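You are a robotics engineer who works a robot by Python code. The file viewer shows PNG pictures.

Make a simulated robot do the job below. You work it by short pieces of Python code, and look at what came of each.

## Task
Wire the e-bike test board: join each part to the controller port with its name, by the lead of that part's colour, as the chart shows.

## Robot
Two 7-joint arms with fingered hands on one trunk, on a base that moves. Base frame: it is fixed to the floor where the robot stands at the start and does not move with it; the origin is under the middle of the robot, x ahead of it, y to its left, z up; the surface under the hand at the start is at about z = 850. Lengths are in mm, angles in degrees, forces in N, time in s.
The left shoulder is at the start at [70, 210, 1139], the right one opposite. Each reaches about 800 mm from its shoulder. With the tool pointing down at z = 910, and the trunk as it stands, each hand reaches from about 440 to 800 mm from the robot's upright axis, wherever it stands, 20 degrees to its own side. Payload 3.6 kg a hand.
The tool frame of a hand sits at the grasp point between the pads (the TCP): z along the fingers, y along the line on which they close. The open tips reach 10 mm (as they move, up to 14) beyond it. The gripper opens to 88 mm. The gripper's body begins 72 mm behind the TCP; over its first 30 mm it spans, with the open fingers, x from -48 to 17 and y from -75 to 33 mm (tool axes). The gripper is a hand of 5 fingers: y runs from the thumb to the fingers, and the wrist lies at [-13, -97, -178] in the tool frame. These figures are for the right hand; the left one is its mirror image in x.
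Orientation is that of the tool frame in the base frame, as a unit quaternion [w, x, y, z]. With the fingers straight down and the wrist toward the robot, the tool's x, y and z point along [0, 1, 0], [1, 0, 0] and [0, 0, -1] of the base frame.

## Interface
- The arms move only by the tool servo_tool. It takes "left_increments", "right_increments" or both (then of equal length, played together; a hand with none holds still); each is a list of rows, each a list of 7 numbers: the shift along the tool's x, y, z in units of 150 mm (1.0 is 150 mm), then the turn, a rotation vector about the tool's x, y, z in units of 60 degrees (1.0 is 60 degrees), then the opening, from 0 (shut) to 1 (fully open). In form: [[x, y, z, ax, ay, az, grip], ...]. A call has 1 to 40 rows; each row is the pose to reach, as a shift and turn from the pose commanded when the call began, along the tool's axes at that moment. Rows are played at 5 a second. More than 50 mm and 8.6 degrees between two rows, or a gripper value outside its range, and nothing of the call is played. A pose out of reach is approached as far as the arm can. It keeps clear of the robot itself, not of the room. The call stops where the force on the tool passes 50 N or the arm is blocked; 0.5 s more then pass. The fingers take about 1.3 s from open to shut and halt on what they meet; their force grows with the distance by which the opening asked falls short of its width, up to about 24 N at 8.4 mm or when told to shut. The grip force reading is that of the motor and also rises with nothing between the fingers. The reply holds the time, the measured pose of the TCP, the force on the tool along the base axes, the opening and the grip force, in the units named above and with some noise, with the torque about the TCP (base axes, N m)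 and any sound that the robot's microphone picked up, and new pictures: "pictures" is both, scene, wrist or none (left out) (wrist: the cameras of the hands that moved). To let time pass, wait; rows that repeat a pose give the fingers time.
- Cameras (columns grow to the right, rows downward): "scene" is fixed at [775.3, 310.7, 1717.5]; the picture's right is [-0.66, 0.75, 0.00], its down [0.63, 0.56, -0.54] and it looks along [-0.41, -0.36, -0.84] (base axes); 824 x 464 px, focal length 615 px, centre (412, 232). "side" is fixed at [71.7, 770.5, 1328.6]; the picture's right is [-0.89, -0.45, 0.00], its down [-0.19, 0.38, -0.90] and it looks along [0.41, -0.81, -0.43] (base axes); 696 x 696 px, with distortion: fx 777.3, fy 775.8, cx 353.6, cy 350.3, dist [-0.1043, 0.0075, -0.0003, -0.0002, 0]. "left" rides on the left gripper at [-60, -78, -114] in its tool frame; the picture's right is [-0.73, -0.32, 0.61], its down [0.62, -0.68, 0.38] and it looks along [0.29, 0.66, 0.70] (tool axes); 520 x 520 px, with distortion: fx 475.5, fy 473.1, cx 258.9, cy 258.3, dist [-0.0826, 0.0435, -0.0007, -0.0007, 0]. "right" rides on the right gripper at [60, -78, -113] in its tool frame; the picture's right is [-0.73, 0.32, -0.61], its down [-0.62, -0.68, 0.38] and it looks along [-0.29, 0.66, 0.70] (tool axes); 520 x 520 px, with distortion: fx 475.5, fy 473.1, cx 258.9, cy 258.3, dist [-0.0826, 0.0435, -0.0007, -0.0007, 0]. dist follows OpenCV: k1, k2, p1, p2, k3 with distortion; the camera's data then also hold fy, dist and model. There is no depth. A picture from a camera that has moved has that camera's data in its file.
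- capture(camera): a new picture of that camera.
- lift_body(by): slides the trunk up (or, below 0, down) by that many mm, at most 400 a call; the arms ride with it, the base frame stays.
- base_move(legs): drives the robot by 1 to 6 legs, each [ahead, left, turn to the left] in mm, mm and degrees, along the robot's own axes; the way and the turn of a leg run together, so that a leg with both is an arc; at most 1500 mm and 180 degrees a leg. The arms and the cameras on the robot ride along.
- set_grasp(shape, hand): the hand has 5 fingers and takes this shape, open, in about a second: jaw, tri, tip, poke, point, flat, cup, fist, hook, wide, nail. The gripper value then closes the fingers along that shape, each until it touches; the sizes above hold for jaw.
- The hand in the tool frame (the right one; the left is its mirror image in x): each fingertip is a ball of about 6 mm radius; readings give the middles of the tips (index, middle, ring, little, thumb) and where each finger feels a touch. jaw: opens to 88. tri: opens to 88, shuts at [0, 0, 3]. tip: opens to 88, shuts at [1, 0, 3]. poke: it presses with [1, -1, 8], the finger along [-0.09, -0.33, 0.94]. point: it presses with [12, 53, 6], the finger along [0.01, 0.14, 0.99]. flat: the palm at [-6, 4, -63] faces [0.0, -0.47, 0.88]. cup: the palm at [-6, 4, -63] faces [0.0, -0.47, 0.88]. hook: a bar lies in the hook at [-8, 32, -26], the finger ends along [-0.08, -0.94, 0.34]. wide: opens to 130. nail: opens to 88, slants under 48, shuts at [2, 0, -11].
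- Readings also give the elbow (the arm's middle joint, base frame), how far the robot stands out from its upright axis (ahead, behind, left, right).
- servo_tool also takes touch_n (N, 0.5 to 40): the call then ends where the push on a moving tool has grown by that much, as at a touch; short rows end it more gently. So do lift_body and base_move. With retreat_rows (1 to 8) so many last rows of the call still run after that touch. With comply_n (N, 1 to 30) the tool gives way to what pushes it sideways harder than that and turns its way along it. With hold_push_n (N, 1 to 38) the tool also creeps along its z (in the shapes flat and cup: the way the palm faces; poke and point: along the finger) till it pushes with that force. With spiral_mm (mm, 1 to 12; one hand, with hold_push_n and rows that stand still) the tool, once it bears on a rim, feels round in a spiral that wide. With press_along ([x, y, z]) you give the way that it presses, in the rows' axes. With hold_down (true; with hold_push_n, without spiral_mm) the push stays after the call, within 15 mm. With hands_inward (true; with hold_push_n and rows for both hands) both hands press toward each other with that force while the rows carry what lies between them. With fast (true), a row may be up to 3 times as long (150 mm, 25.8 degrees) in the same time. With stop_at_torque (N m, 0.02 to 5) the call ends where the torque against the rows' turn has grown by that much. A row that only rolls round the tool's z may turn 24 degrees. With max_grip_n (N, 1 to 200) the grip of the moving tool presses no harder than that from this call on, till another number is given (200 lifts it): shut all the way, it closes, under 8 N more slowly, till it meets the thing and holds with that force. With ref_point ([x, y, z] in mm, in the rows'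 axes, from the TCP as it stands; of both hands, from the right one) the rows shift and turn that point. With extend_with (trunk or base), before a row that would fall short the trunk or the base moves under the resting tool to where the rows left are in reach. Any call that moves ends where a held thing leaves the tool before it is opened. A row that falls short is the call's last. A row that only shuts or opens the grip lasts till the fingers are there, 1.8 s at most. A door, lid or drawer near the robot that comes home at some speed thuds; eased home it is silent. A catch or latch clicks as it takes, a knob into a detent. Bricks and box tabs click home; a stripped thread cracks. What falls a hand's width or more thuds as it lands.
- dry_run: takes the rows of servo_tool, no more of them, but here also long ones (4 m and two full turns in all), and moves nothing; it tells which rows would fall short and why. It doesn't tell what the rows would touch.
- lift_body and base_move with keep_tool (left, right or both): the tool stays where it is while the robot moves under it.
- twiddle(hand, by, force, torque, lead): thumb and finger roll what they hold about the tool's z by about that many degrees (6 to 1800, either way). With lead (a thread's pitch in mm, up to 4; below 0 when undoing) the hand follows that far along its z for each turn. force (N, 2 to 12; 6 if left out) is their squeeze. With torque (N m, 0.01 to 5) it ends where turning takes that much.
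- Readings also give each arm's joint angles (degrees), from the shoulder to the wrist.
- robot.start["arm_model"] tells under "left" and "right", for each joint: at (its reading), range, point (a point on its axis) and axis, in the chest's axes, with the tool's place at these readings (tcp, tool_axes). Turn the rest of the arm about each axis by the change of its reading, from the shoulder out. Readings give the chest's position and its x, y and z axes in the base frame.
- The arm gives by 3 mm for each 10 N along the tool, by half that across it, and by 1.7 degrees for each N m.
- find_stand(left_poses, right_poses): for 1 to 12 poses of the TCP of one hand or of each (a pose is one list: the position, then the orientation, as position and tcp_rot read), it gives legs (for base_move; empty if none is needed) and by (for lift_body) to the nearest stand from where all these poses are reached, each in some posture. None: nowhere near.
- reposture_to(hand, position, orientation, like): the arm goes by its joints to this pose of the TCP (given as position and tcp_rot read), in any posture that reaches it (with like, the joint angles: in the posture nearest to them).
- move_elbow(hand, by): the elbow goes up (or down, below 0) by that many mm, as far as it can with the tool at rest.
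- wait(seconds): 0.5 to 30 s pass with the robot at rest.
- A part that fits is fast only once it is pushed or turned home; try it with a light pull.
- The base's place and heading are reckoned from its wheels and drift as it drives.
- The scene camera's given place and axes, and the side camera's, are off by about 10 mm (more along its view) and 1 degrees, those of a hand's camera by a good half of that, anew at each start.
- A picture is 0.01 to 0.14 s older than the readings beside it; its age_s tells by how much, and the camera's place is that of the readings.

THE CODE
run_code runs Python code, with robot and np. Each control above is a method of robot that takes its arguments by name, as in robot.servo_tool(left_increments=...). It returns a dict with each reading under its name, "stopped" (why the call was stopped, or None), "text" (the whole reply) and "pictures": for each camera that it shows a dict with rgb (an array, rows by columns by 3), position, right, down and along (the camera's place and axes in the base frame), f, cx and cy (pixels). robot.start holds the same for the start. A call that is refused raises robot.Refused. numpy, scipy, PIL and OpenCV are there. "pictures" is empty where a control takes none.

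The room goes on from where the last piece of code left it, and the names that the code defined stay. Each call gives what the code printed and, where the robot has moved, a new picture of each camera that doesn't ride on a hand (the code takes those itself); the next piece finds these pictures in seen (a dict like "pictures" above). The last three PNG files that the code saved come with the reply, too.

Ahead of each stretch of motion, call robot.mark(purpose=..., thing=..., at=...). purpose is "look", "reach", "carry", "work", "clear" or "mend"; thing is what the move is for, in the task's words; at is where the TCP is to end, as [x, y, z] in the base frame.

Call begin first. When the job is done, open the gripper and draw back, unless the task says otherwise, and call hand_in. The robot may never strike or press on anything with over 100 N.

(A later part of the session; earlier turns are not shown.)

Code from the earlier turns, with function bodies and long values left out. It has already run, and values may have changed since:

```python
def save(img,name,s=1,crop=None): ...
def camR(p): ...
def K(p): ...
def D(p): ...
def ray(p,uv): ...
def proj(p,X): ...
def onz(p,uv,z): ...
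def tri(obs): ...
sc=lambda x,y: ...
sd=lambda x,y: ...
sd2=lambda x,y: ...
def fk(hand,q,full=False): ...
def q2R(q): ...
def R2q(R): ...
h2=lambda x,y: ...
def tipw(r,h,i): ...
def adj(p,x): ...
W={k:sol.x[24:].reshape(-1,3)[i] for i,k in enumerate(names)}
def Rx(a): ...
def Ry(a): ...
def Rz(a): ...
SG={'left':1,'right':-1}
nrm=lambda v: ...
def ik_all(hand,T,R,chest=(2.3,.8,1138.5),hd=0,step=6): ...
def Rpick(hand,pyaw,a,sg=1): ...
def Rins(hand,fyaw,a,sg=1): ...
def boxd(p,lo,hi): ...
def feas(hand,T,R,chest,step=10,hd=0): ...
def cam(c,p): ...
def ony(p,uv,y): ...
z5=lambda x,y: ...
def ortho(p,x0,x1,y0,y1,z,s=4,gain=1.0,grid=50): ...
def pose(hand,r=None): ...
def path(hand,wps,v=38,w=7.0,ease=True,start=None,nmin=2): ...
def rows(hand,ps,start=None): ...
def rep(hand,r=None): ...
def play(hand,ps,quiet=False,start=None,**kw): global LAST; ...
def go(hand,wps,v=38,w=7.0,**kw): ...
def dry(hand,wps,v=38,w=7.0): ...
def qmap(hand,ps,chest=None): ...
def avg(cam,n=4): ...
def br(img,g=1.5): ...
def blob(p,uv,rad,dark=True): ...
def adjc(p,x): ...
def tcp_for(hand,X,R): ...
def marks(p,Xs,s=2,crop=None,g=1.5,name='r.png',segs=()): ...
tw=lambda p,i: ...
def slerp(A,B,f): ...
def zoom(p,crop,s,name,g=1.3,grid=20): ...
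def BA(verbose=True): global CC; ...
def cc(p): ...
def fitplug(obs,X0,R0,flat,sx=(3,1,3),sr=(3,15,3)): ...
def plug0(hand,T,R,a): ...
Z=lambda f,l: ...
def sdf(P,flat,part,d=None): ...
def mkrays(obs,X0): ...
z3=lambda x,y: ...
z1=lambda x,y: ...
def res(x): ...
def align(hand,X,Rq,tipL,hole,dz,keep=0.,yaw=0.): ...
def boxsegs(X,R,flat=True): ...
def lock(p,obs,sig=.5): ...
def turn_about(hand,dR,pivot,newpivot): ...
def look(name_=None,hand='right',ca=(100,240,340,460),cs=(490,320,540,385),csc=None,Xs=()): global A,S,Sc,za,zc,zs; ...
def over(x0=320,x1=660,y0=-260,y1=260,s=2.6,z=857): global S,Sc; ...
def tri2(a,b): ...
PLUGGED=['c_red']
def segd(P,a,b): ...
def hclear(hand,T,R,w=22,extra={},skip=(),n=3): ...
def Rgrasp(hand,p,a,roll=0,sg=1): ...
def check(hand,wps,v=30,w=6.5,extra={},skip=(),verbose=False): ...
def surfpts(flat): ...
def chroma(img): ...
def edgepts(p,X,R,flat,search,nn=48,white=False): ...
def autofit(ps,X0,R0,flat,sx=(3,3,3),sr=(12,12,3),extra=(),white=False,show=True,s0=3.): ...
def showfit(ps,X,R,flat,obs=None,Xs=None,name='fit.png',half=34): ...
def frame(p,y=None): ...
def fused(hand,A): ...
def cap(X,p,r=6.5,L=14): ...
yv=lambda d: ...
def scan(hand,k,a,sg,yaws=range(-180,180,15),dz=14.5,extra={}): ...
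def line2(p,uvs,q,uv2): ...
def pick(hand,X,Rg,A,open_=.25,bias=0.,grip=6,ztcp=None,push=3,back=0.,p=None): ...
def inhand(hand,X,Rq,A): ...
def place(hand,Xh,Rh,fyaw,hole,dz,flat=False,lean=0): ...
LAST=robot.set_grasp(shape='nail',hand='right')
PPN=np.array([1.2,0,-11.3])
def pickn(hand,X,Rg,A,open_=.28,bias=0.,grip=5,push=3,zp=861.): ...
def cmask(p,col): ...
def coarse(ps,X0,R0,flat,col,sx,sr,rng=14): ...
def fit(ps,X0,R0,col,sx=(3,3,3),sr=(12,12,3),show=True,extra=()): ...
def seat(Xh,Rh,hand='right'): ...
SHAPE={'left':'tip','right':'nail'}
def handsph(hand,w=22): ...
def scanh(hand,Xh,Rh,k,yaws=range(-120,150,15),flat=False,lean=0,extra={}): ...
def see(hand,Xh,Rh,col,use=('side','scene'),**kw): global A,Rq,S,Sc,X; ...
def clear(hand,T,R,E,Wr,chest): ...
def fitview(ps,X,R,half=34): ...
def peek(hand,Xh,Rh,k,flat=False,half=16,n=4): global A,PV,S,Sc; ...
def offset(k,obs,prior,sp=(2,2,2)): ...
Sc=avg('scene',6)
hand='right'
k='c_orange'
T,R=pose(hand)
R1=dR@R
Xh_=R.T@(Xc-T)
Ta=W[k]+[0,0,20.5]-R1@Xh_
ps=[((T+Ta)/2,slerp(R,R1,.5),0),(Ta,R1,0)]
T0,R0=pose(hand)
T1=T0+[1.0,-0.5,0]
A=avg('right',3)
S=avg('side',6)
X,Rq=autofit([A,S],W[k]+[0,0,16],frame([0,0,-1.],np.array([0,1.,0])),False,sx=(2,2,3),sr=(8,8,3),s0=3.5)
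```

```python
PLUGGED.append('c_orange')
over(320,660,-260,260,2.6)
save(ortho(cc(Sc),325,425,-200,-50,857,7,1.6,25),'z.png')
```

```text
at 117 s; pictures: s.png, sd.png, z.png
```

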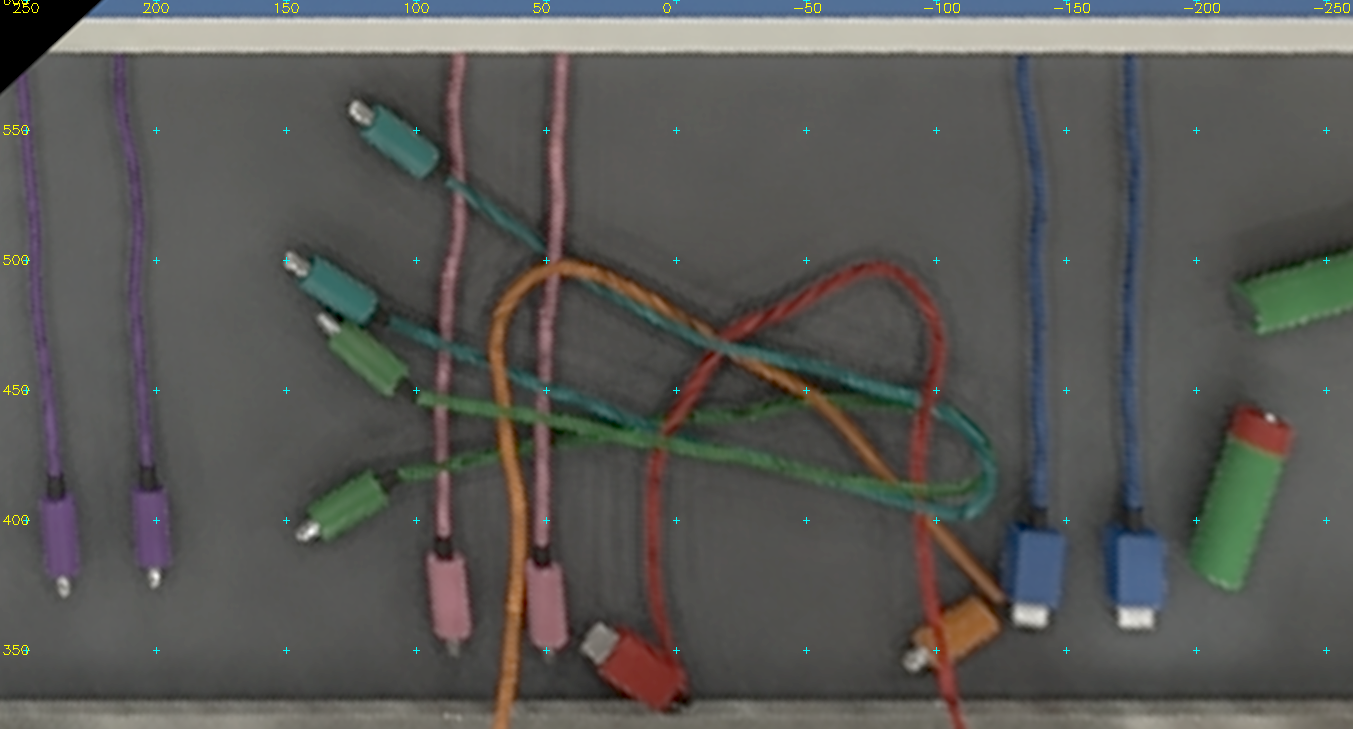

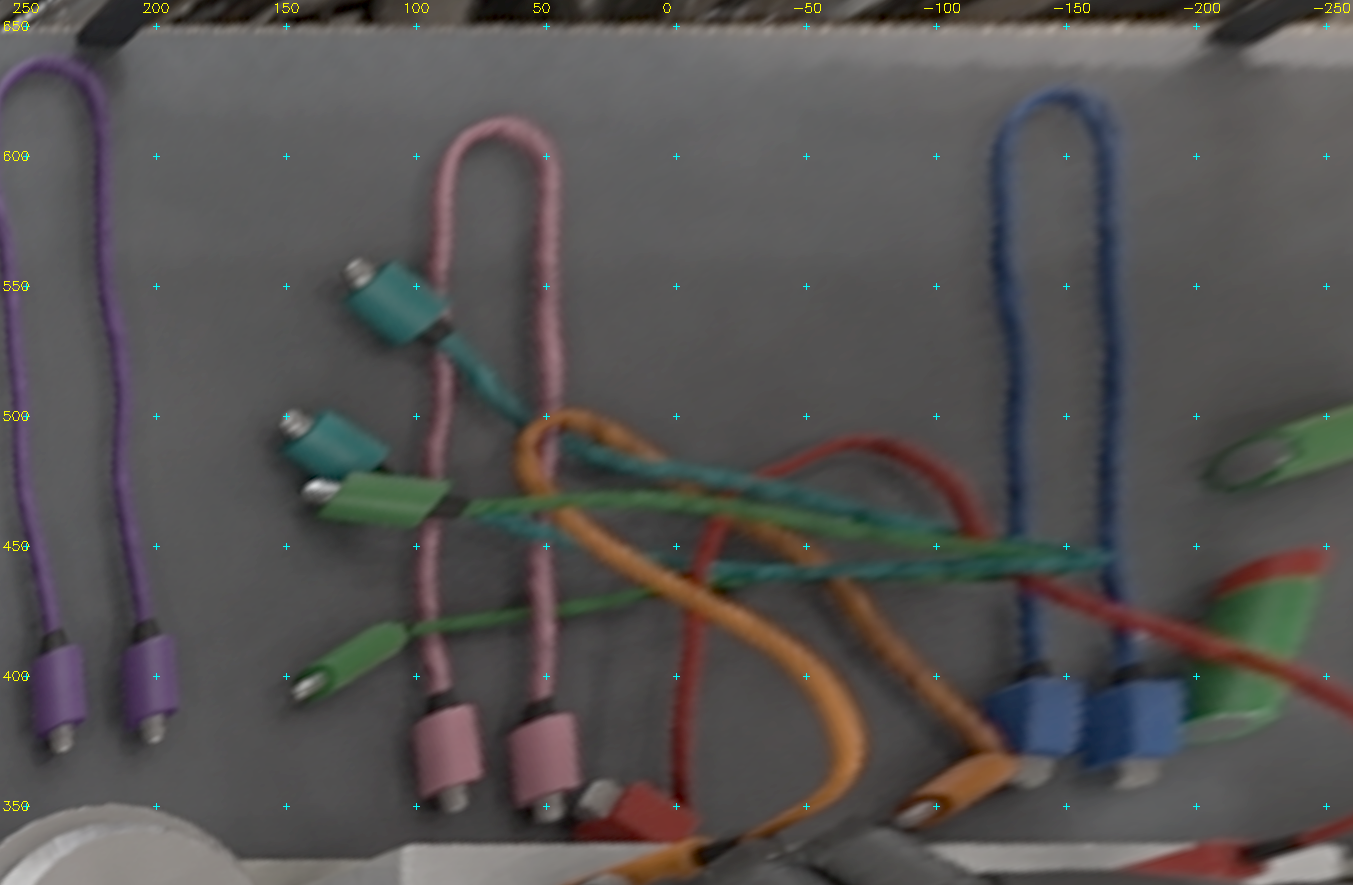

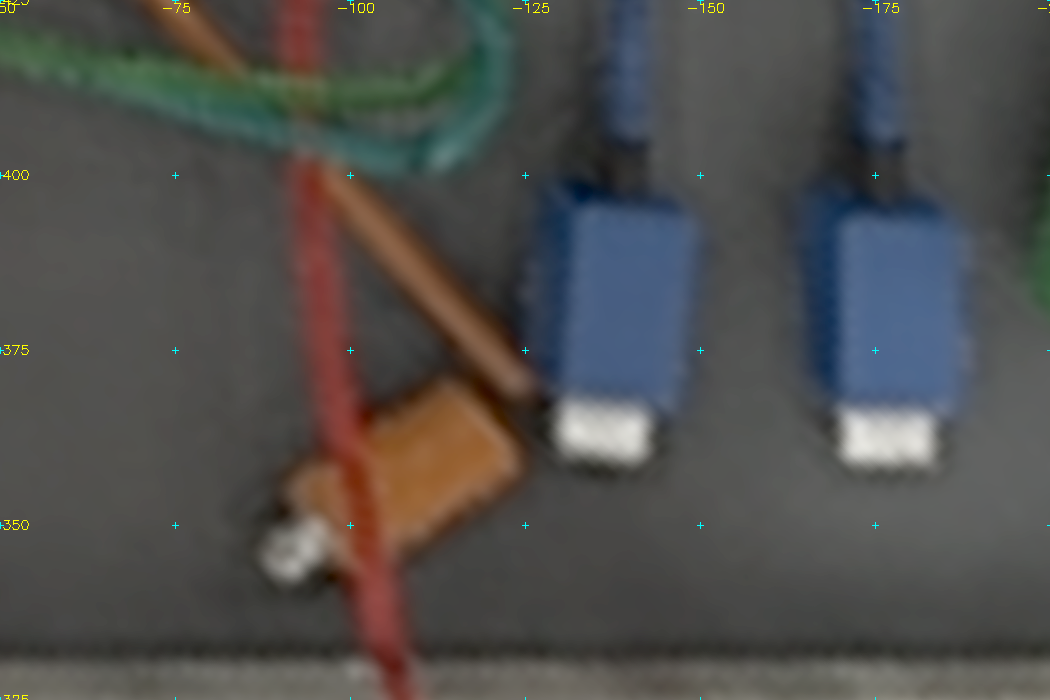

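```python
X1,Rq1=autofit([Sc,S],np.array([356.5,-108,856.5]),frame(yv(122)),False,sx=(3,3,3),sr=(6,6,3),s0=3)
print(np.degrees(np.arctan2(Rq1[1,2],Rq1[0,2])))
```

```text
autofit [ 0.87  0.37 -0.39 -2.32  2.65 -0.  ] n [21, 18] medres 0.3 X [ 356.39 -108.52  855.63] axis [-0.56  0.82 -0.05] tip [342.87 -88.72 854.52]
124.3249400272321
at 117 s; pictures: fit.png
```

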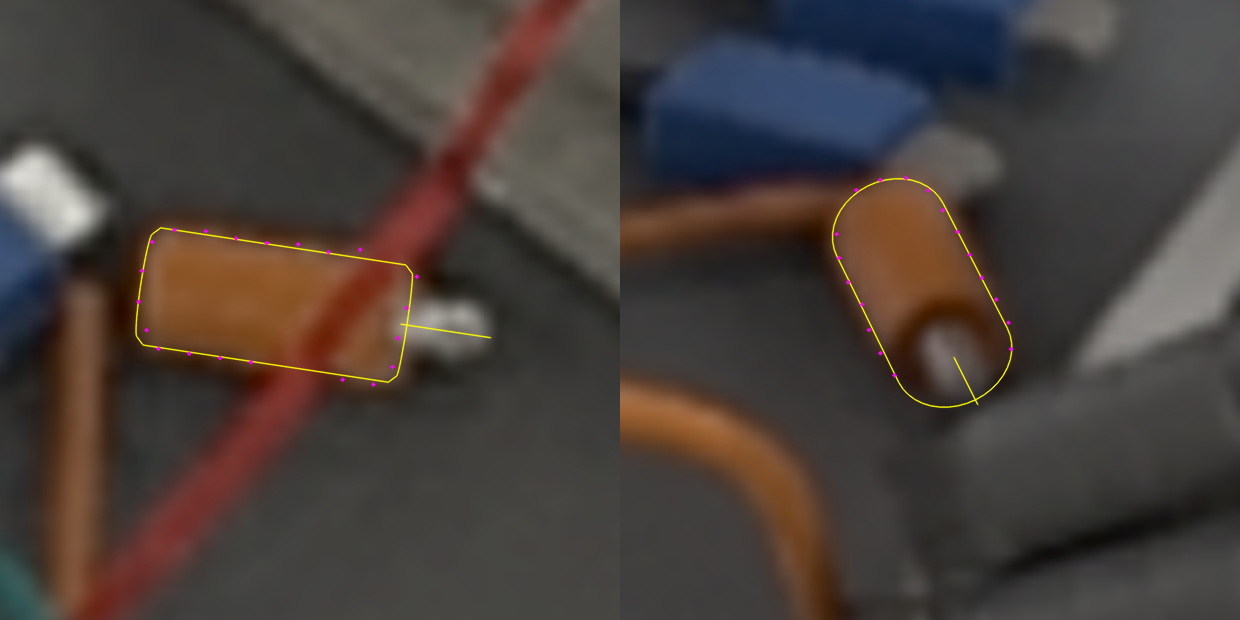

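```python
def nominal(hand,a,sg=1):
    a=np.radians(a); p=np.array([-SG[hand]*sg*np.cos(a),0,np.sin(a)])
    return PPN*[-SG[hand],1,1], frame(p,np.array([0,1.,0]))
def scanpick(hand,X,py,chest=None,extra={},aa=(24,15)):
    chest=chest if chest is not None else LAST['chest position']
    for sg in(1,-1):
        for a in aa:
            Rg=Rgrasp(hand,yv(py),a,0,sg); Tg=np.array([X[0],X[1],861.])-Rg@(PPN*[-SG[hand],1,1])
            f=min(feas(hand,Tg,Rg,chest,12)[0],feas(hand,Tg+[0,0,60],Rg,chest,12)[0])
            print(hand,'sg',sg,'a',a,int(f),[c for c in hclear(hand,Tg,Rg,25,extra,(),4) if c[1]!='mat'][:3])
def scanins(hand,k,a=18,sg=1,chest=None,yaws=range(-180,180,15),flat=False,extra={},minc=0):
    chest=chest if chest is not None else LAST['chest position']
    Xh,Rh=nominal(hand,a,sg); out=[]
    for y in yaws:
        T,R=place(hand,Xh,Rh,y,W[k],-12,flat,0); c=hclear(hand,T,R,14,extra,(k,),1)[0]
        if c[0]<minc: continue
        f=min(feas(hand,T,R,chest,12)[0],feas(hand,T+[0,0,40],R,chest,12)[0])
        if f>0: out.append('%d:m%d c%d %s'%(y,f,c[0],c[1]))
    print(hand,k,'sg',sg,'a',a,' | '.join(out))
SH0=dict(SHAPE); SHAPE['left']='nail'
for h in('right','left'): scanpick(h,X1,124)
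for h in('right','left'):
    for sg in(1,-1): scanins(h,'p_orange',18,sg)
SHAPE.update(SH0)
```

```text
right sg 1 a 24 22 [(1.0, 'board'), (7.2, 'ctl'), (30.5, 'batt')]
right sg 1 a 15 18 [(1.0, 'board'), (4.1, 'ctl'), (42.4, 'batt')]
right sg -1 a 24 8 [(0.7, 'board'), (4.4, 'ctl'), (17.0, 'in_c_red')]
right sg -1 a 15 9 [(0.8, 'board'), (1.6, 'ctl'), (13.4, 'in_c_red')]
left sg 1 a 24 -99 [(0.7, 'board'), (9.5, 'ctl'), (34.4, 'cell2')]
left sg 1 a 15 6 [(0.4, 'board'), (7.9, 'ctl'), (39.8, 'cell2')]
left sg -1 a 24 -12 [(1.0, 'board'), (7.6, 'ctl'), (25.3, 'batt')]
left sg -1 a 15 -8 [(1.0, 'board'), (4.9, 'ctl'), (27.8, 'in_c_red')]
right p_orange sg 1 a 18 
right p_orange sg -1 a 18 
left p_orange sg 1 a 18 -75:m9 c1 fb | -60:m5 c1 fb | -45:m23 c1 fb | -30:m25 c1 fb | -15:m3 c2 fb | 0:m11 c3 fb | 15:m7 c4 fb | 30:m9 c4 fb | 45:m7 c3 fb | 60:m7 c3 fb | 75:m1 c1 board
left p_orange sg -1 a 18
at 117 s; pictures: none, as the robot has not moved
```

```python
import time
t0=time.time()
SH0=dict(SHAPE); SHAPE['left']='nail'
for k_ in ['p_orange','p_white','p_green','p_teal','p_yellow','p_pink','p_purple','c_green','c_yellow','c_white','c_purple','c_teal','c_pink']:
    for h in('right','left'):
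        for sg in(1,-1): scanins(h,k_,28,sg,minc=-3)
SHAPE.update(SH0); print(time.time()-t0)
```

```text
right p_orange sg 1 a 28 0:m2 c8 fb | 15:m15 c7 fb | 30:m20 c5 fb | 45:m23 c4 fb | 60:m23 c0 p_green
right p_orange sg -1 a 28 90:m19 c-2 hl
left p_orange sg 1 a 28 -90:m5 c0 motor | -75:m10 c4 fb | -60:m22 c4 fb | -45:m8 c4 fb | -30:m8 c5 fb | -15:m5 c7 fb | 0:m5 c8 fb | 30:m10 c7 fb | 45:m4 c6 fb | 60:m3 c4 fb | 75:m6 c4 fb | 90:m6 c4 hl | 105:m4 c0 motor
left p_orange sg -1 a 28 -105:m32 c-1 motor | -90:m28 c2 board | -75:m8 c2 board
right p_white sg 1 a 28 135:m3 c0 ctl
right p_white sg -1 a 28 105:m27 c-2 hl | 120:m27 c1 ctl
left p_white sg 1 a 28 -150:m1 c2 motor | -15:m10 c-1 hl | 0:m8 c1 hl | 15:m7 c1 hl | 30:m7 c-1 hl
left p_white sg -1 a 28 
right p_green sg 1 a 28 15:m0 c19 disp | 30:m14 c-2 thr | 60:m17 c0 p_yellow | 135:m12 c0 ctl
right p_green sg -1 a 28 90:m13 c1 p_teal | 105:m18 c2 p_teal | 120:m19 c1 ctl
left p_green sg 1 a 28 -165:m2 c-1 ctl | -105:m21 c-2 p_blue | -60:m12 c0 p_orange | -15:m6 c18 hl | 0:m7 c21 disp | 15:m6 c21 disp
left p_green sg -1 a 28 -120:m16 c1 ctl | -105:m13 c-2 hl | -90:m12 c-2 hl | 105:m0 c0 ctl | 120:m3 c-3 ctl
right p_teal sg 1 a 28 15:m8 c17 thr | 30:m7 c2 thr | 45:m9 c1 tail | 60:m12 c0 p_pink | 135:m12 c0 ctl | 150:m5 c2 ctl | 165:m1 c-1 ctl
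right p_teal sg -1 a 28 75:m3 c-1 thr | 90:m12 c1 p_yellow | 105:m13 c2 p_yellow | 120:m15 c1 ctl
left p_teal sg 1 a 28 -150:m5 c2 ctl | -135:m14 c0 ctl | -60:m13 c0 p_white | -30:m8 c1 hl | -15:m8 c19 disp
left p_teal sg -1 a 28 -120:m15 c1 ctl | -105:m13 c2 p_green | -90:m13 c1 p_green
right p_yellow sg 1 a 28 -15:m8 c8 thr | 0:m6 c8 thr | 15:m6 c6 thr | 60:m13 c0 p_purple | 105:m19 c-2 p_red | 135:m10 c0 ctl
right p_yellow sg -1 a 28 -105:m0 c0 ctl | 60:m12 c0 thr | 75:m12 c1 p_pink | 90:m12 c1 p_pink | 105:m14 c2 p_pink | 120:m17 c1 ctl
left p_yellow sg 1 a 28 -60:m19 c0 p_green | -45:m16 c3 thr | -30:m16 c4 thr
left p_yellow sg -1 a 28 -120:m21 c1 ctl | -105:m19 c2 p_teal | -90:m13 c1 p_teal
right p_pink sg 1 a 28 -45:m8 c12 tail | -30:m7 c13 tail | -15:m8 c15 tail | 0:m9 c15 tail | 15:m4 c8 rb | 45:m7 c6 rb | 60:m20 c10 tail | 75:m24 c6 batt | 150:m1 c7 batt
right p_pink sg -1 a 28 -120:m3 c-3 ctl | 75:m16 c0 rb | 90:m19 c1 p_purple | 105:m12 c2 p_purple | 120:m25 c1 batt
left p_pink sg 1 a 28 -135:m0 c0 ctl | -60:m24 c0 p_teal | -45:m24 c7 thr | -15:m0 c13 tail
left p_pink sg -1 a 28 -120:m27 c1 ctl | -105:m27 c2 p_yellow | -90:m13 c1 p_yellow
right p_purple sg 1 a 28 -90:m7 c5 rb | -75:m6 c4 rb | -60:m3 c5 rb | -45:m3 c6 rb | -30:m8 c7 rb | -15:m6 c9 rb | 0:m9 c8 rb | 15:m5 c7 rb | 30:m6 c5 rb | 45:m7 c4 rb | 60:m19 c4 rb | 75:m7 c4 rb | 90:m2 c5 rb | 105:m2 c3 batt | 120:m4 c0 batt
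right p_purple sg -1 a 28 75:m22 c2 board | 90:m27 c2 board | 105:m27 c2 board | 120:m27 c2 board
left p_purple sg 1 a 28 -60:m20 c0 p_yellow | -30:m17 c0 thr | -15:m11 c7 rb | 0:m4 c8 rb
left p_purple sg -1 a 28 -120:m21 c1 batt | -105:m20 c2 p_pink | -90:m16 c1 p_pink | -75:m0 c1 p_pink
right c_green sg 1 a 28 -15:m14 c4 ctl | 0:m28 c-2 in_c_orange | 60:m34 c-2 ctl | 75:m36 c1 in_c_orange | 90:m36 c0 in_c_orange | 105:m21 c-2 in_c_orange
right c_green sg -1 a 28 -180:m18 c-2 ctl
left c_green sg 1 a 28 -120:m1 c4 ctl | -105:m10 c4 ctl | -90:m16 c4 ctl | -75:m28 c4 ctl | -15:m10 c4 in_c_orange | 0:m7 c0 in_c_orange
left c_green sg -1 a 28 -180:m10 c-2 ctl | -165:m18 c0 ctl | -150:m29 c-2 ctl
right c_yellow sg 1 a 28 -30:m12 c4 ctl | -15:m17 c4 ctl | 0:m14 c4 ctl | 15:m13 c4 ctl | 30:m15 c3 ctl | 75:m34 c-2 cord_c_red | 90:m29 c4 ctl | 105:m18 c4 ctl | 120:m9 c4 ctl
right c_yellow sg -1 a 28 -180:m19 c-2 ctl | 150:m33 c-2 ctl | 165:m30 c0 ctl
left c_yellow sg 1 a 28 -120:m7 c2 in_c_orange | -105:m17 c0 in_c_orange | -30:m13 c4 ctl | -15:m10 c4 ctl | 0:m9 c4 ctl | 15:m11 c4 ctl | 30:m16 c4 ctl | 45:m1 c4 ctl
left c_yellow sg -1 a 28 -180:m17 c-2 ctl | -165:m28 c0 ctl | -150:m32 c-2 ctl
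right c_white sg 1 a 28 -30:m16 c4 ctl | -15:m13 c4 ctl | 0:m10 c4 ctl | 15:m11 c4 ctl | 30:m13 c2 in_c_red | 105:m19 c-1 in_c_red | 120:m8 c0 in_c_red
right c_white sg -1 a 28 -180:m18 c-2 ctl | 150:m35 c-2 ctl | 165:m30 c0 ctl
left c_white sg 1 a 28 -120:m8 c4 ctl | -105:m19 c4 ctl | -90:m31 c4 ctl | -75:m33 c-2 cord_c_orange | -30:m14 c3 ctl | -15:m12 c4 ctl | 0:m12 c4 ctl | 15:m15 c4 ctl | 30:m14 c4 ctl
left c_white sg -1 a 28 -180:m19 c-2 ctl | -165:m31 c0 ctl | -150:m36 c-2 ctl
right c_purple sg 1 a 28 -45:m10 c4 ctl | -30:m13 c4 ctl | -15:m10 c2 in_c_red | 75:m32 c0 in_c_red | 90:m25 c-2 in_c_red
right c_purple sg -1 a 28 
left c_purple sg 1 a 28 -120:m8 c4 ctl | -105:m20 c4 ctl | -90:m31 c4 ctl | -75:m35 c4 ctl | -45:m20 c-1 ctl | -30:m16 c3 ctl | -15:m15 c1 in_c_red | 0:m16 c-2 in_c_red
left c_purple sg -1 a 28 -180:m20 c-2 in_c_red | -165:m32 c0 ctl | -150:m36 c-2 ctl
right c_teal sg 1 a 28 15:m9 c1 in_c_red | 30:m14 c0 batt | 75:m27 c4 ctl | 90:m20 c4 ctl | 105:m9 c4 ctl | 120:m2 c4 ctl
right c_teal sg -1 a 28 -180:m11 c-2 in_c_red | 150:m29 c-2 ctl | 165:m21 c0 ctl
left c_teal sg 1 a 28 -90:m35 c-2 in_c_red | -75:m36 c-1 in_c_red | 15:m15 c2 in_c_red | 30:m0 c4 ctl
left c_teal sg -1 a 28 
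right c_pink sg 1 a 28 -60:m12 c0 in_c_red | -45:m8 c4 ctl | -30:m5 c4 ctl | -15:m5 c4 ctl | 0:m7 c4 ctl | 15:m11 c4 ctl | 30:m16 c0 batt | 75:m26 c4 ctl | 90:m14 c4 ctl | 105:m8 c4 ctl
right c_pink sg -1 a 28 -180:m9 c-2 ctl | 150:m27 c-2 ctl | 165:m16 c0 ctl
left c_pink sg 1 a 28 -120:m3 c0 in_c_red | -105:m20 c-1 in_c_red | -30:m28 c2 in_c_red | -15:m28 c4 ctl | 0:m29 c4 ctl | 15:m14 c4 ctl
left c_pink sg -1 a 28 -180:m15 c-2 ctl | -165:m28 c0 ctl | -150:m37 c-2 ctl
13.020828008651733
at 117 s; pictures: none, as the robot has not moved
```

```python
ex={'blue2':((369,-138.5,856),(395,-138.5,856),9),'blue1':((369,-176.4,856),(395,-176.4,856),9),'redstrand':((310,-80,945),(440,-80,885),2)}
for a in(24,20,16,12):
    for back in(0,3):
        Rg=Rgrasp('right',yv(124.3),a,2.5); P=np.array([X1[0],X1[1],857.])-yv(124.3)*back; Tg=P-Rg@PPN+Rg[:,1]*1.5
        H=handsph('right',21); Pw=Tg+H[:,:3]@Rg.T
        print(a,back,hclear('right',Tg,Rg,21,ex,(),5),'curled low',(Pw[24:,2]-H[24:,3]).min().round(1))
```

```text
24 0 [(-12.5, 'blue2'), (-0.6, 'mat'), (0.9, 'board'), (11.0, 'ctl'), (13.4, 'redstrand')] curled low 849.8
24 3 [(-12.1, 'blue2'), (-0.6, 'mat'), (1.9, 'board'), (12.7, 'ctl'), (14.5, 'blue1')] curled low 849.8
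20 0 [(-9.9, 'blue2'), (-0.6, 'mat'), (0.9, 'board'), (9.6, 'ctl'), (10.6, 'redstrand')] curled low 852.9
20 3 [(-10.1, 'blue2'), (-0.6, 'mat'), (1.9, 'board'), (11.3, 'ctl'), (12.9, 'redstrand')] curled low 852.9
16 0 [(-7.3, 'blue2'), (-0.7, 'mat'), (0.9, 'board'), (7.8, 'redstrand'), (8.2, 'ctl')] curled low 855.5
16 3 [(-7.6, 'blue2'), (-0.7, 'mat'), (1.8, 'board'), (9.9, 'ctl'), (10.0, 'redstrand')] curled low 855.5
12 0 [(-4.5, 'blue2'), (-0.7, 'mat'), (0.8, 'board'), (5.0, 'redstrand'), (6.8, 'ctl')] curled low 856.5
12 3 [(-4.9, 'blue2'), (-0.7, 'mat'), (1.8, 'board'), (7.3, 'redstrand'), (8.4, 'ctl')] curled low 856.5
at 117 s; pictures: none, as the robot has not moved
```

```python
G1,RG1=autofit([Sc,S],np.array([406,126,856.5]),frame(yv(120)),False,sx=(3,3,3),sr=(8,8,3),s0=3); print(np.degrees(np.arctan2(RG1[1,2],RG1[0,2])))
import shutil; shutil.copy('fit.png','fit1.png')
# gr2: triangulate its two ends from the two ortho views
def tri2(ps_,pd_,z=857):
    o1=cc(Sc)['position']; o2=cc(S)['position']; d1=nrm(np.r_[ps_,z]-o1); d2=nrm(np.r_[pd_,z]-o2)
    t=np.linalg.lstsq(np.c_[d1,-d2],o2-o1,rcond=None)[0]; a=o1+d1*t[0]; b=o2+d2*t[1]; return (a+b)/2,np.linalg.norm(a-b)
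f=lambda x,y:(600-y/2.6,260-x/2.6); g=lambda x,y:(660-y/2.6,260-x/2.6)
a_,e=tri2(f(325,321),g(314,491)); b_,e2=tri2(f(410,390),g(455,507)); print(a_,e,b_,e2)
pp=nrm(a_-b_)
G2,RG2=autofit([Sc,S],a_-pp*21,frame(pp),False,sx=(3,3,3),sr=(8,8,3),s0=3); print(np.degrees(np.arctan2(RG2[1,2],RG2[0,2])))
```

```text
autofit [-0.42  0.04  0.33 -2.47  0.03 -0.  ] n [24, 21] medres 0.46 X [405.8  126.27 856.92] axis [-0.54  0.84 -0.  ] tip [392.92 146.52 856.91]
122.47040427137998
[474.83 133.9  852.71] 0.6266964978539329 [454.38 104.95 870.28] 1.426567670468663
autofit [0.08 0.5  1.07 0.86 0.68 0.  ] n [24, 24] medres 0.47 X [464.09 119.58 861.49] axis [ 0.53  0.72 -0.45] tip [476.72 136.83 850.58]
53.81263129672447
at 117 s; pictures: fit1.png, fit.png
```

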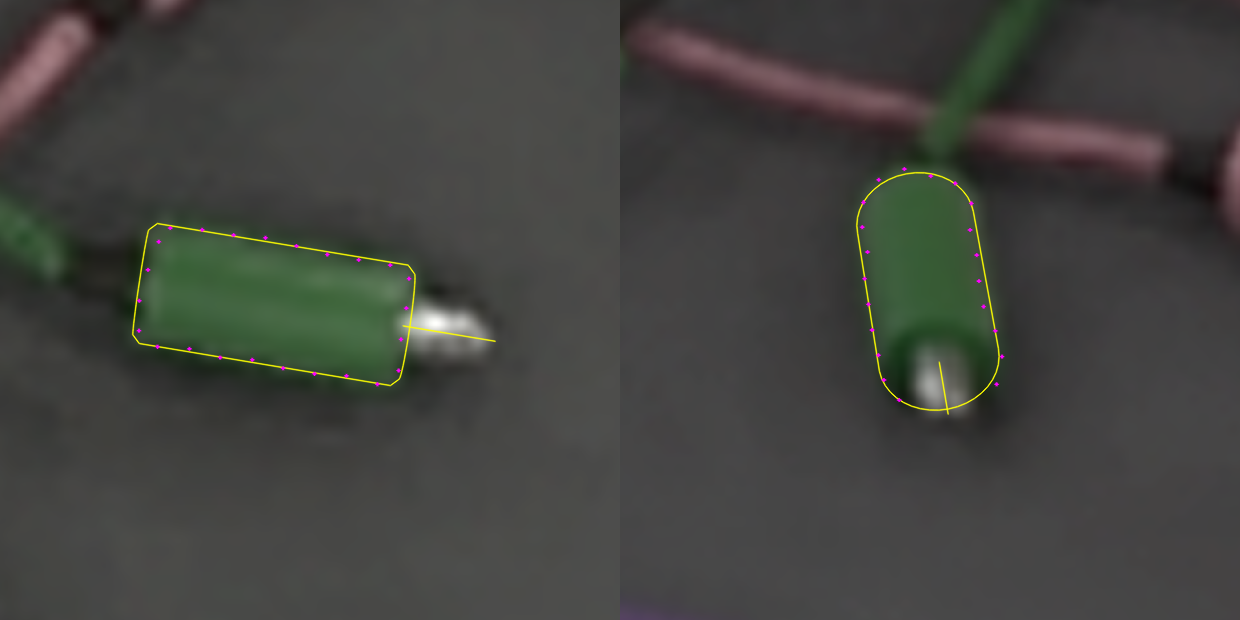

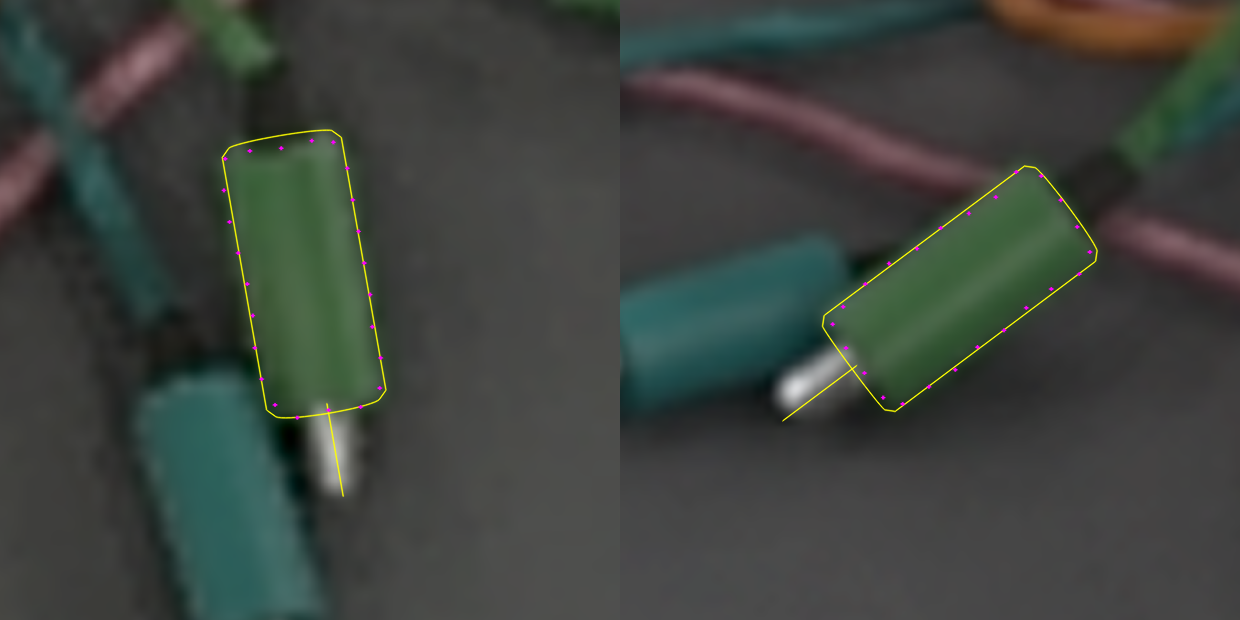

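```python
def prepick(hand,X,py,a,roll=2.5,sg=1,h=40,back=0.):
    Rg=Rgrasp(hand,yv(py),a,roll*(-SG[hand])*sg,sg); P=np.array([X[0],X[1],861.])-yv(py)*back
    return P-Rg@(PPN*[-SG[hand],1,1])+[0,0,h],Rg
hand='right'
T,R=pose(hand); fw=nrm(R[:,2]*[1,1,0])
Tp,Rg=prepick(hand,G1,122.5,20,back=2)
print(Rg.round(2))
ex={'ostr':((310,100,950),(420,72,895),2),'ostr2':((420,72,895),(480,68,865),2),'gr2':cap(G2,RG2[:,2])}
print(hclear(hand,Tp-[0,0,44],Rg,24,ex,(),6))
wps=[(T+[0,0,5],R,.05),(T+[0,0,6],R,.27),(T-fw*18+[0,0,30],R,.28),(T-fw*10+[0,0,85],slerp(R,Rg,.2),.28),(np.array([385,135,975.]),slerp(R,Rg,.85),.28),(Tp,Rg,.28)]
check(hand,wps,30,6.5,ex)
```

```text
[[-0.49  0.84 -0.22]
 [ 0.8   0.54  0.27]
 [ 0.34 -0.04 -0.94]]
[(-14.4, 'ostr'), (-0.6, 'mat'), (-0.1, 'gr2'), (5.2, 'ostr2'), (42.1, 'cord_c_orange'), (44.1, 'board')]
margin [28, 26, 21, 17, 14, 12, 11, 12, 14, 15, 16, 17, 19, 21, 24, 27, 30, 30, 32, 36, 36, 37]
clear [((-5.2, 'in_c_orange'), 0), ((1.5, 'in_c_orange'), 1), ((6.8, 'ostr'), 21), ((10.1, 'ostr'), 20)]
22 every row is in reach
at 117 s; pictures: scene, side
```

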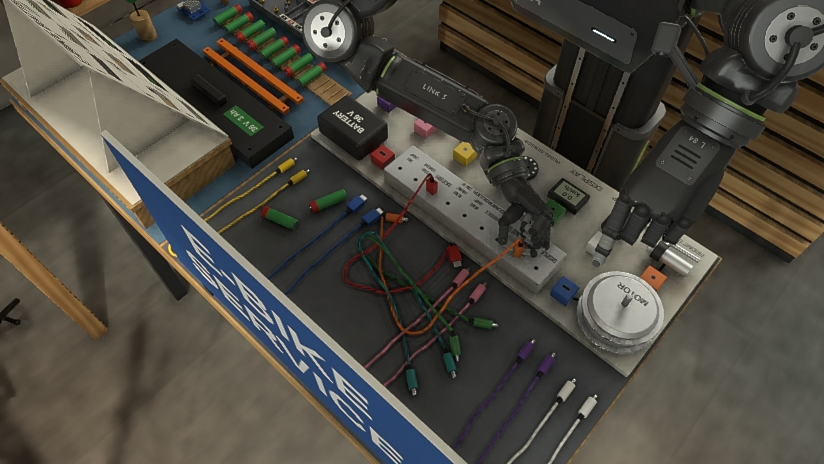

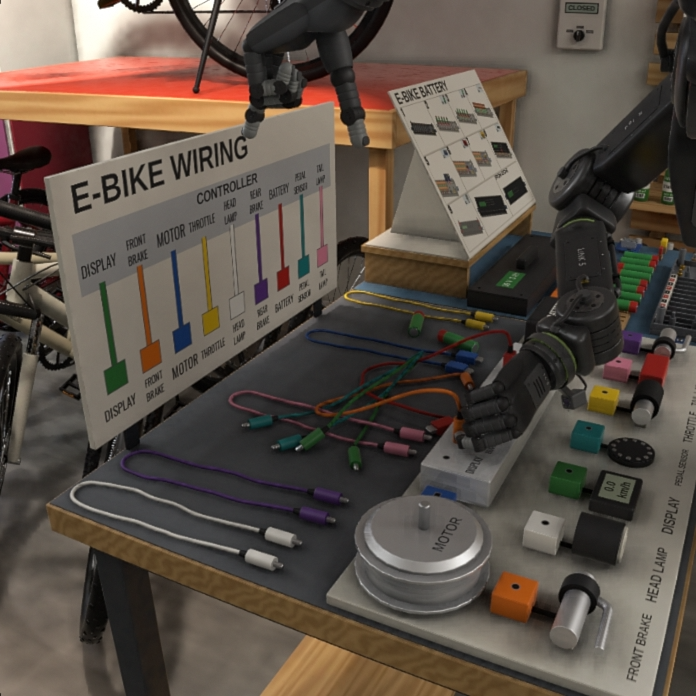

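```python
def release(hand,up=6,op=.27):
    T,R=pose(hand)
    return play(hand,[(T+[0,0,up*.6],R,0),(T+[0,0,up],R,op*.6),(T+[0,0,up],R,op)],quiet=True)
robot.mark(purpose='clear',thing='orange plug',at=list(T+[0,0,6]))
release(hand)
robot.mark(purpose='reach',thing='green plug',at=list(Tp-[0,0,44]))
go(hand,wps[2:],30,6.5)
A=avg('right');S=avg('side');Sc=avg('scene')
X,Rq=autofit([A,Sc,S],G1,RG1,False,sx=(2,2,2),sr=(5,5,3),s0=2.5); print(np.degrees(np.arctan2(Rq[1,2],Rq[0,2])))
save(br(A['rgb']),'a.png',1.6)
```

```text
t 123.9 right pos [405.2, 127.2, 888.1] F [0.2, -0.5, 0.2] M [0.01, 0.02, 0.0] w 24.6 gf 0.1 q [32.7, 12.5, -68.4, 95.9, 27.4, -57.8, 45.3] chest 1296.8 stopped None
   > right joints allow a turn about the tool's z of: [30.0, -110.0]
autofit [ 1.73  0.4  -0.84 -0.74  3.99 -0.  ] n [26, 15, 19] medres 0.58 X [405.91 125.34 855.19] axis [-0.55  0.83 -0.07] tip [392.8  145.37 853.51]
123.21441476190405
at 124 s; pictures: scene, side, fit.png, a.png
```

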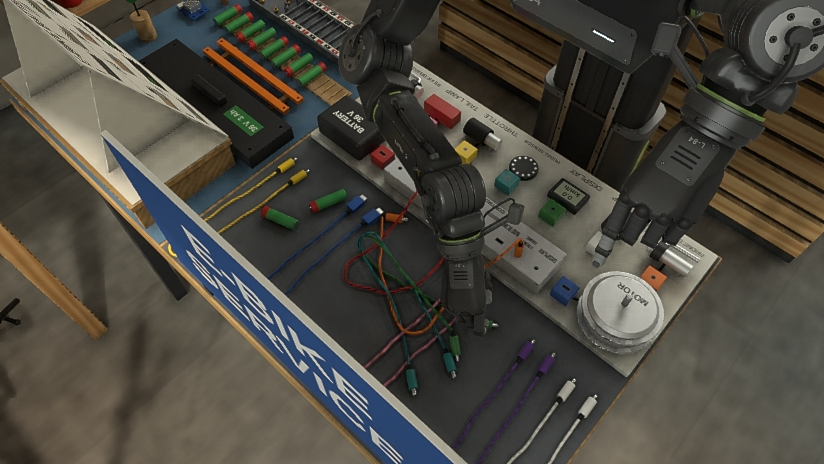

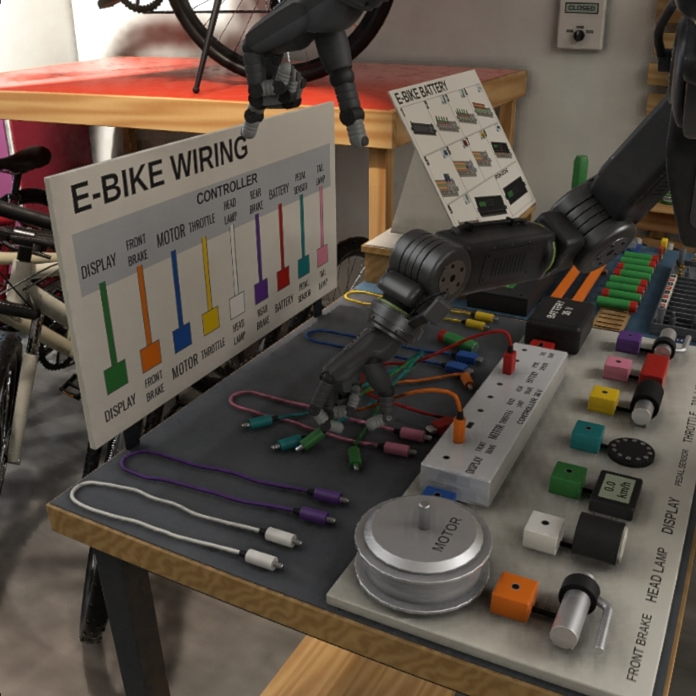

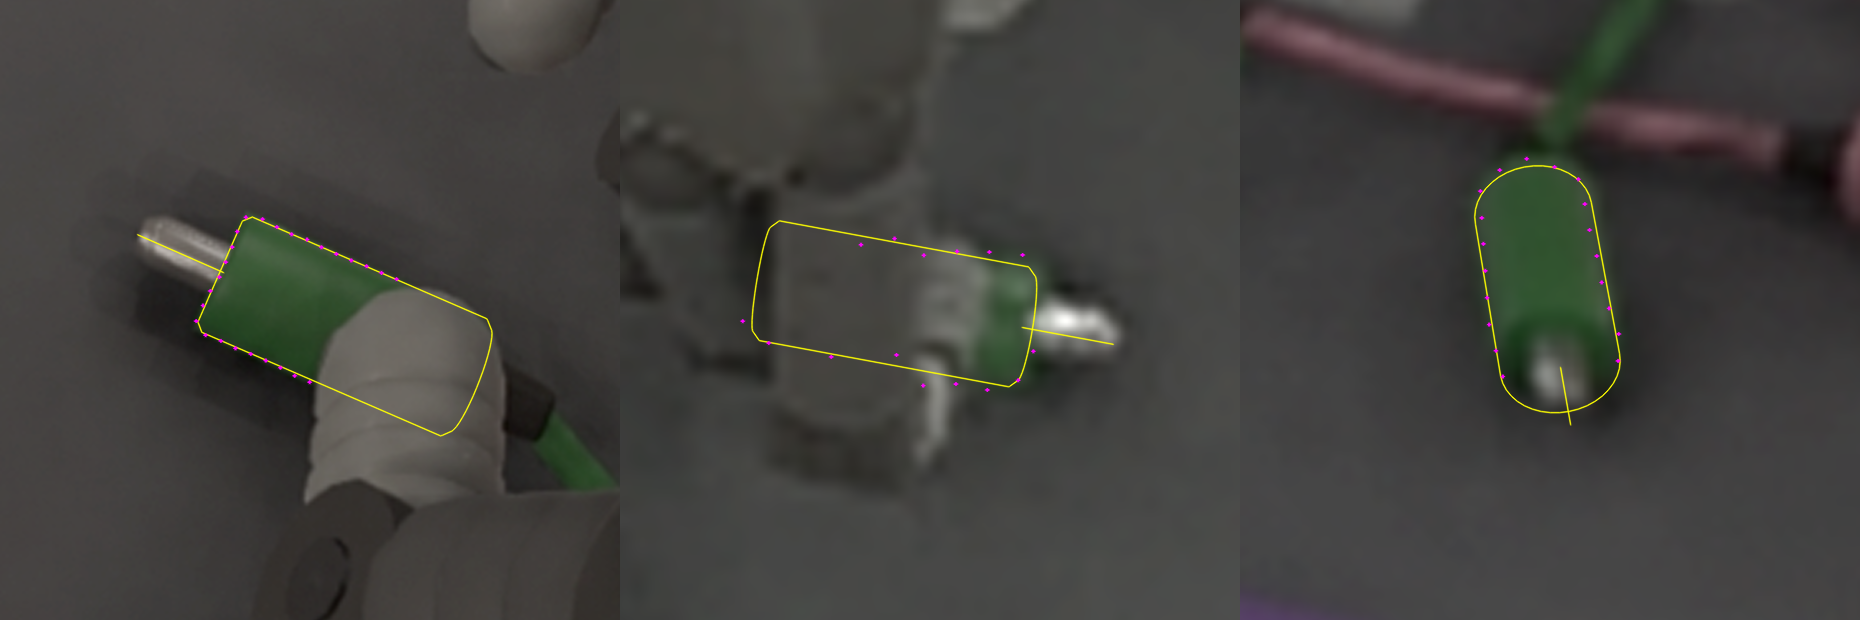

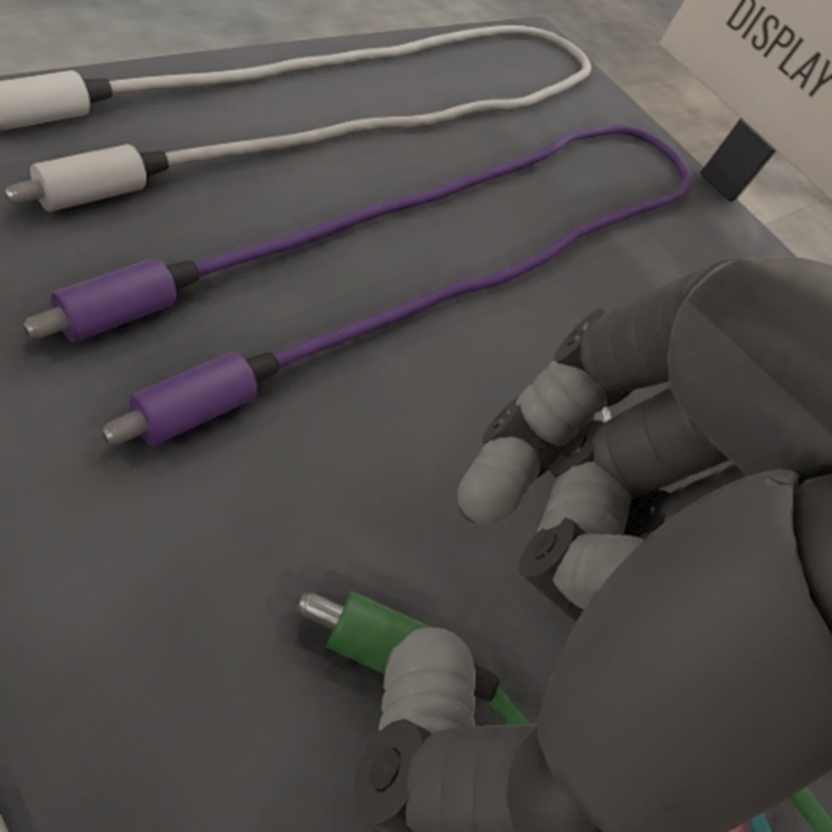

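```python
Xg=np.array([405.9,125.9,856.5])-yv(122.5)*2
pickn(hand,Xg,Rg,A,bias=.8)
print(LAST['right_fingertips'])
T,R=pose(hand)
robot.mark(purpose='carry',thing='green plug',at=[305,133,925])
play(hand,[(T+[0,0,8],R,0),(T+[0,0,16],R,0),(T+[0,0,26],R,0)])
Xh,Rh=nominal(hand,20); Xh=Xh+Rh[:,2]*2+[0,-2,0]
Xh,Rh=see(hand,Xh,Rh,'green',use=('side',)); print(Xh,Rh[:,2])
```

```text
t 126.7 right pos [406.5, 127.0, 845.3] F [0.3, 0.3, 0.5] M [-0.01, -0.01, -0.01] w 24.7 gf 0.1 q [31.5, 11.6, -70.7, 88.5, 26.1, -50.7, 44.0] chest 1297.2 stopped None
   > left_mean force: [-0.24, -0.19, 0.04]
   > right_mean force: [-0.02, -0.17, 0.27]
   > right_touch: [[-1.8, 14.5, -6.2], [-7.4, 0.7, -20.5], -, -, -]
   > right joints allow a turn about the tool's z of: [40.0, -30.0]
t 128.5 right pos [406.2, 127.2, 844.8] F [-0.9, -0.1, 2.9] M [-0.01, 0.02, -0.01] w 8.8 gf 4.7 q [31.5, 11.5, -70.7, 88.3, 26.1, -50.5, 43.9] chest 1297.2 stopped None
   > left_mean force: [0.16, -0.31, -0.24]
   > right_mean force: [0.07, 0.3, 1.56]
   > right_touch: [[1.2, 7.2, -8.9], -, -, -, [2.4, -9.2, -10.5]]
   > right joints allow a turn about the tool's z of: [40.0, -30.0]
[[3.1, 7.6, -10.4], [-7.4, -3.0, -45.7], [-20.9, -5.1, -52.0], [-30.0, -6.0, -56.1], [2.0, -13.2, -11.9]]
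t 129.7 right pos [407.8, 126.3, 871.3] F [0.1, 0.6, 0.2] M [-0.01, -0.01, 0.01] w 8.4 gf 3.2 q [32.6, 12.3, -69.7, 92.8, 26.8, -54.8, 44.9] chest 1297.2 stopped None
   > right_touch: [[3.7, 4.8, -11.1], -, -, -, [1.6, -7.4, -11.7]]
   > right joints allow a turn about the tool's z of: [40.0, -110.0]
autofit [-1.58  0.39 -0.21 -1.73 -0.83 -0.  ] n [37, 21] medres 0.47 X [406.08 124.54 880.15] axis [-0.53  0.85 -0.  ] tip [393.33 144.87 880.1 ]
a 20.0 tips along pin [ 0.3  -1.68] plug axis beyond tips [1.58 3.09]
[ 2.45 -2.75 -8.42] [0.94 0.01 0.34]
at 130 s; pictures: scene, side, fit.png
```

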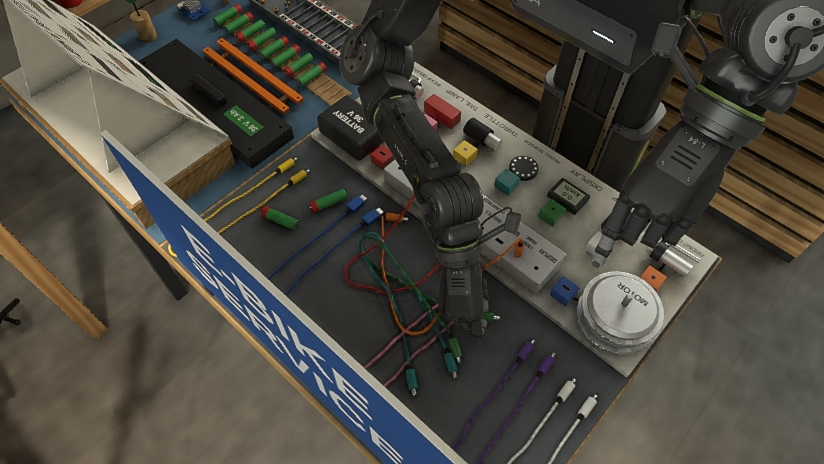

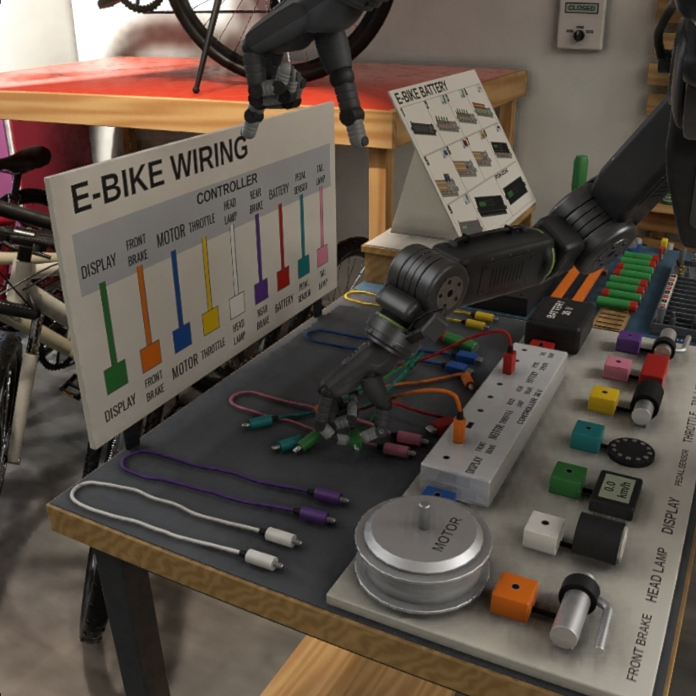

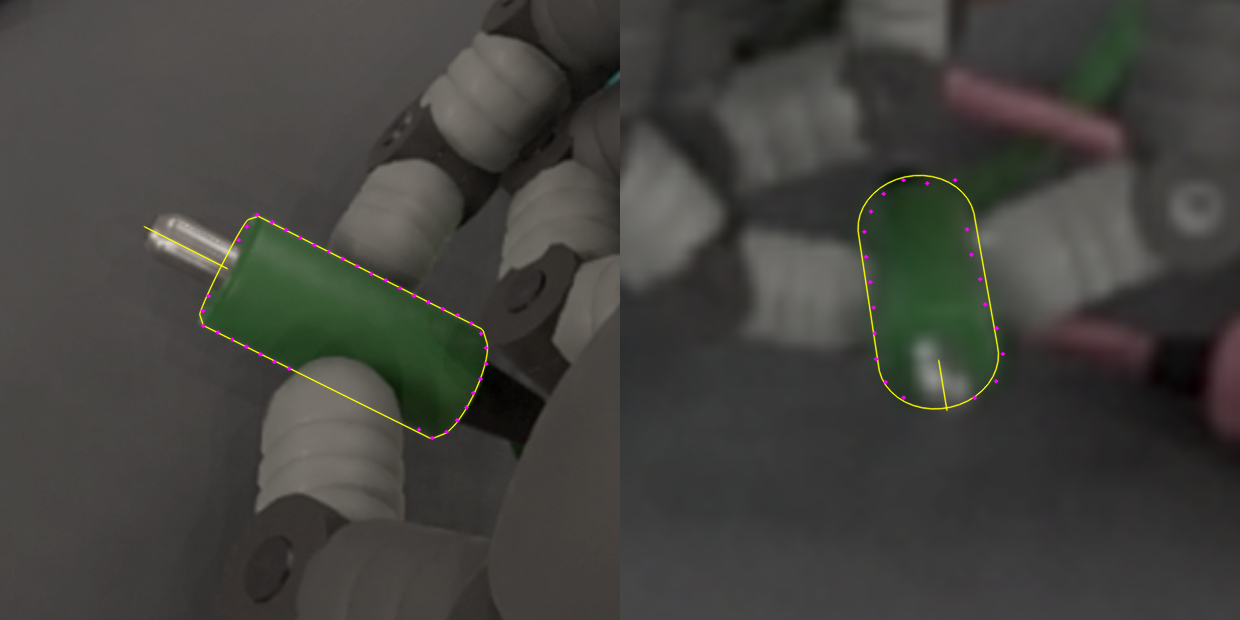

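```python
k='c_green'
scanh(hand,Xh,Rh,k,range(-40,15,5),lean=8)
Ti,Ri=place(hand,Xh,Rh,-15,W[k],12,lean=8)
print(Ti,np.degrees(np.arcsin(-Ri[2,2])))
T,R=pose(hand)
wps=[(T+[0,8,45],slerp(R,Ri,.2),0),(np.array([355,140,965.]),slerp(R,Ri,.75),0),(Ti+[5,0,22],Ri,0),(Ti,Ri,0)]
check(hand,wps,25,6.5)
```

```text
-25 4 [(7.5, 'ctl'), (9.3, 'in_c_orange'), (14.7, 'cord_c_orange')]
    -20 9 [(7.1, 'in_c_orange'), (7.5, 'ctl'), (12.6, 'cord_c_orange')]
    -15 14 [(4.9, 'in_c_orange'), (7.5, 'ctl'), (10.5, 'cord_c_orange')]
    -10 19 [(2.7, 'in_c_orange'), (7.5, 'ctl'), (8.6, 'cord_c_orange')]
    -5 24 [(0.6, 'in_c_orange'), (6.8, 'cord_c_orange'), (7.5, 'ctl')]
    0 29 [(-1.3, 'in_c_orange'), (5.2, 'cord_c_orange'), (7.5, 'ctl')]
    5 27 [(-2.9, 'in_c_orange'), (3.8, 'cord_c_orange'), (7.5, 'ctl')]
    10 26 [(-4.2, 'in_c_orange'), (1.5, 'cord_c_orange'), (7.5, 'ctl')]
[306.6  136.07 930.49] 28.04148740464816
margin [36, 33, 30, 26, 23, 18, 15, 11, 11, 12, 14, 15, 16, 12, 13, 15, 15]
clear [((8.9, 'cord_c_orange'), 15), ((8.9, 'cord_c_orange'), 16), ((13.5, 'cord_c_orange'), 14), ((19.7, 'cord_c_orange'), 13)]
17 every row is in reach
at 130 s; pictures: scene, side
```

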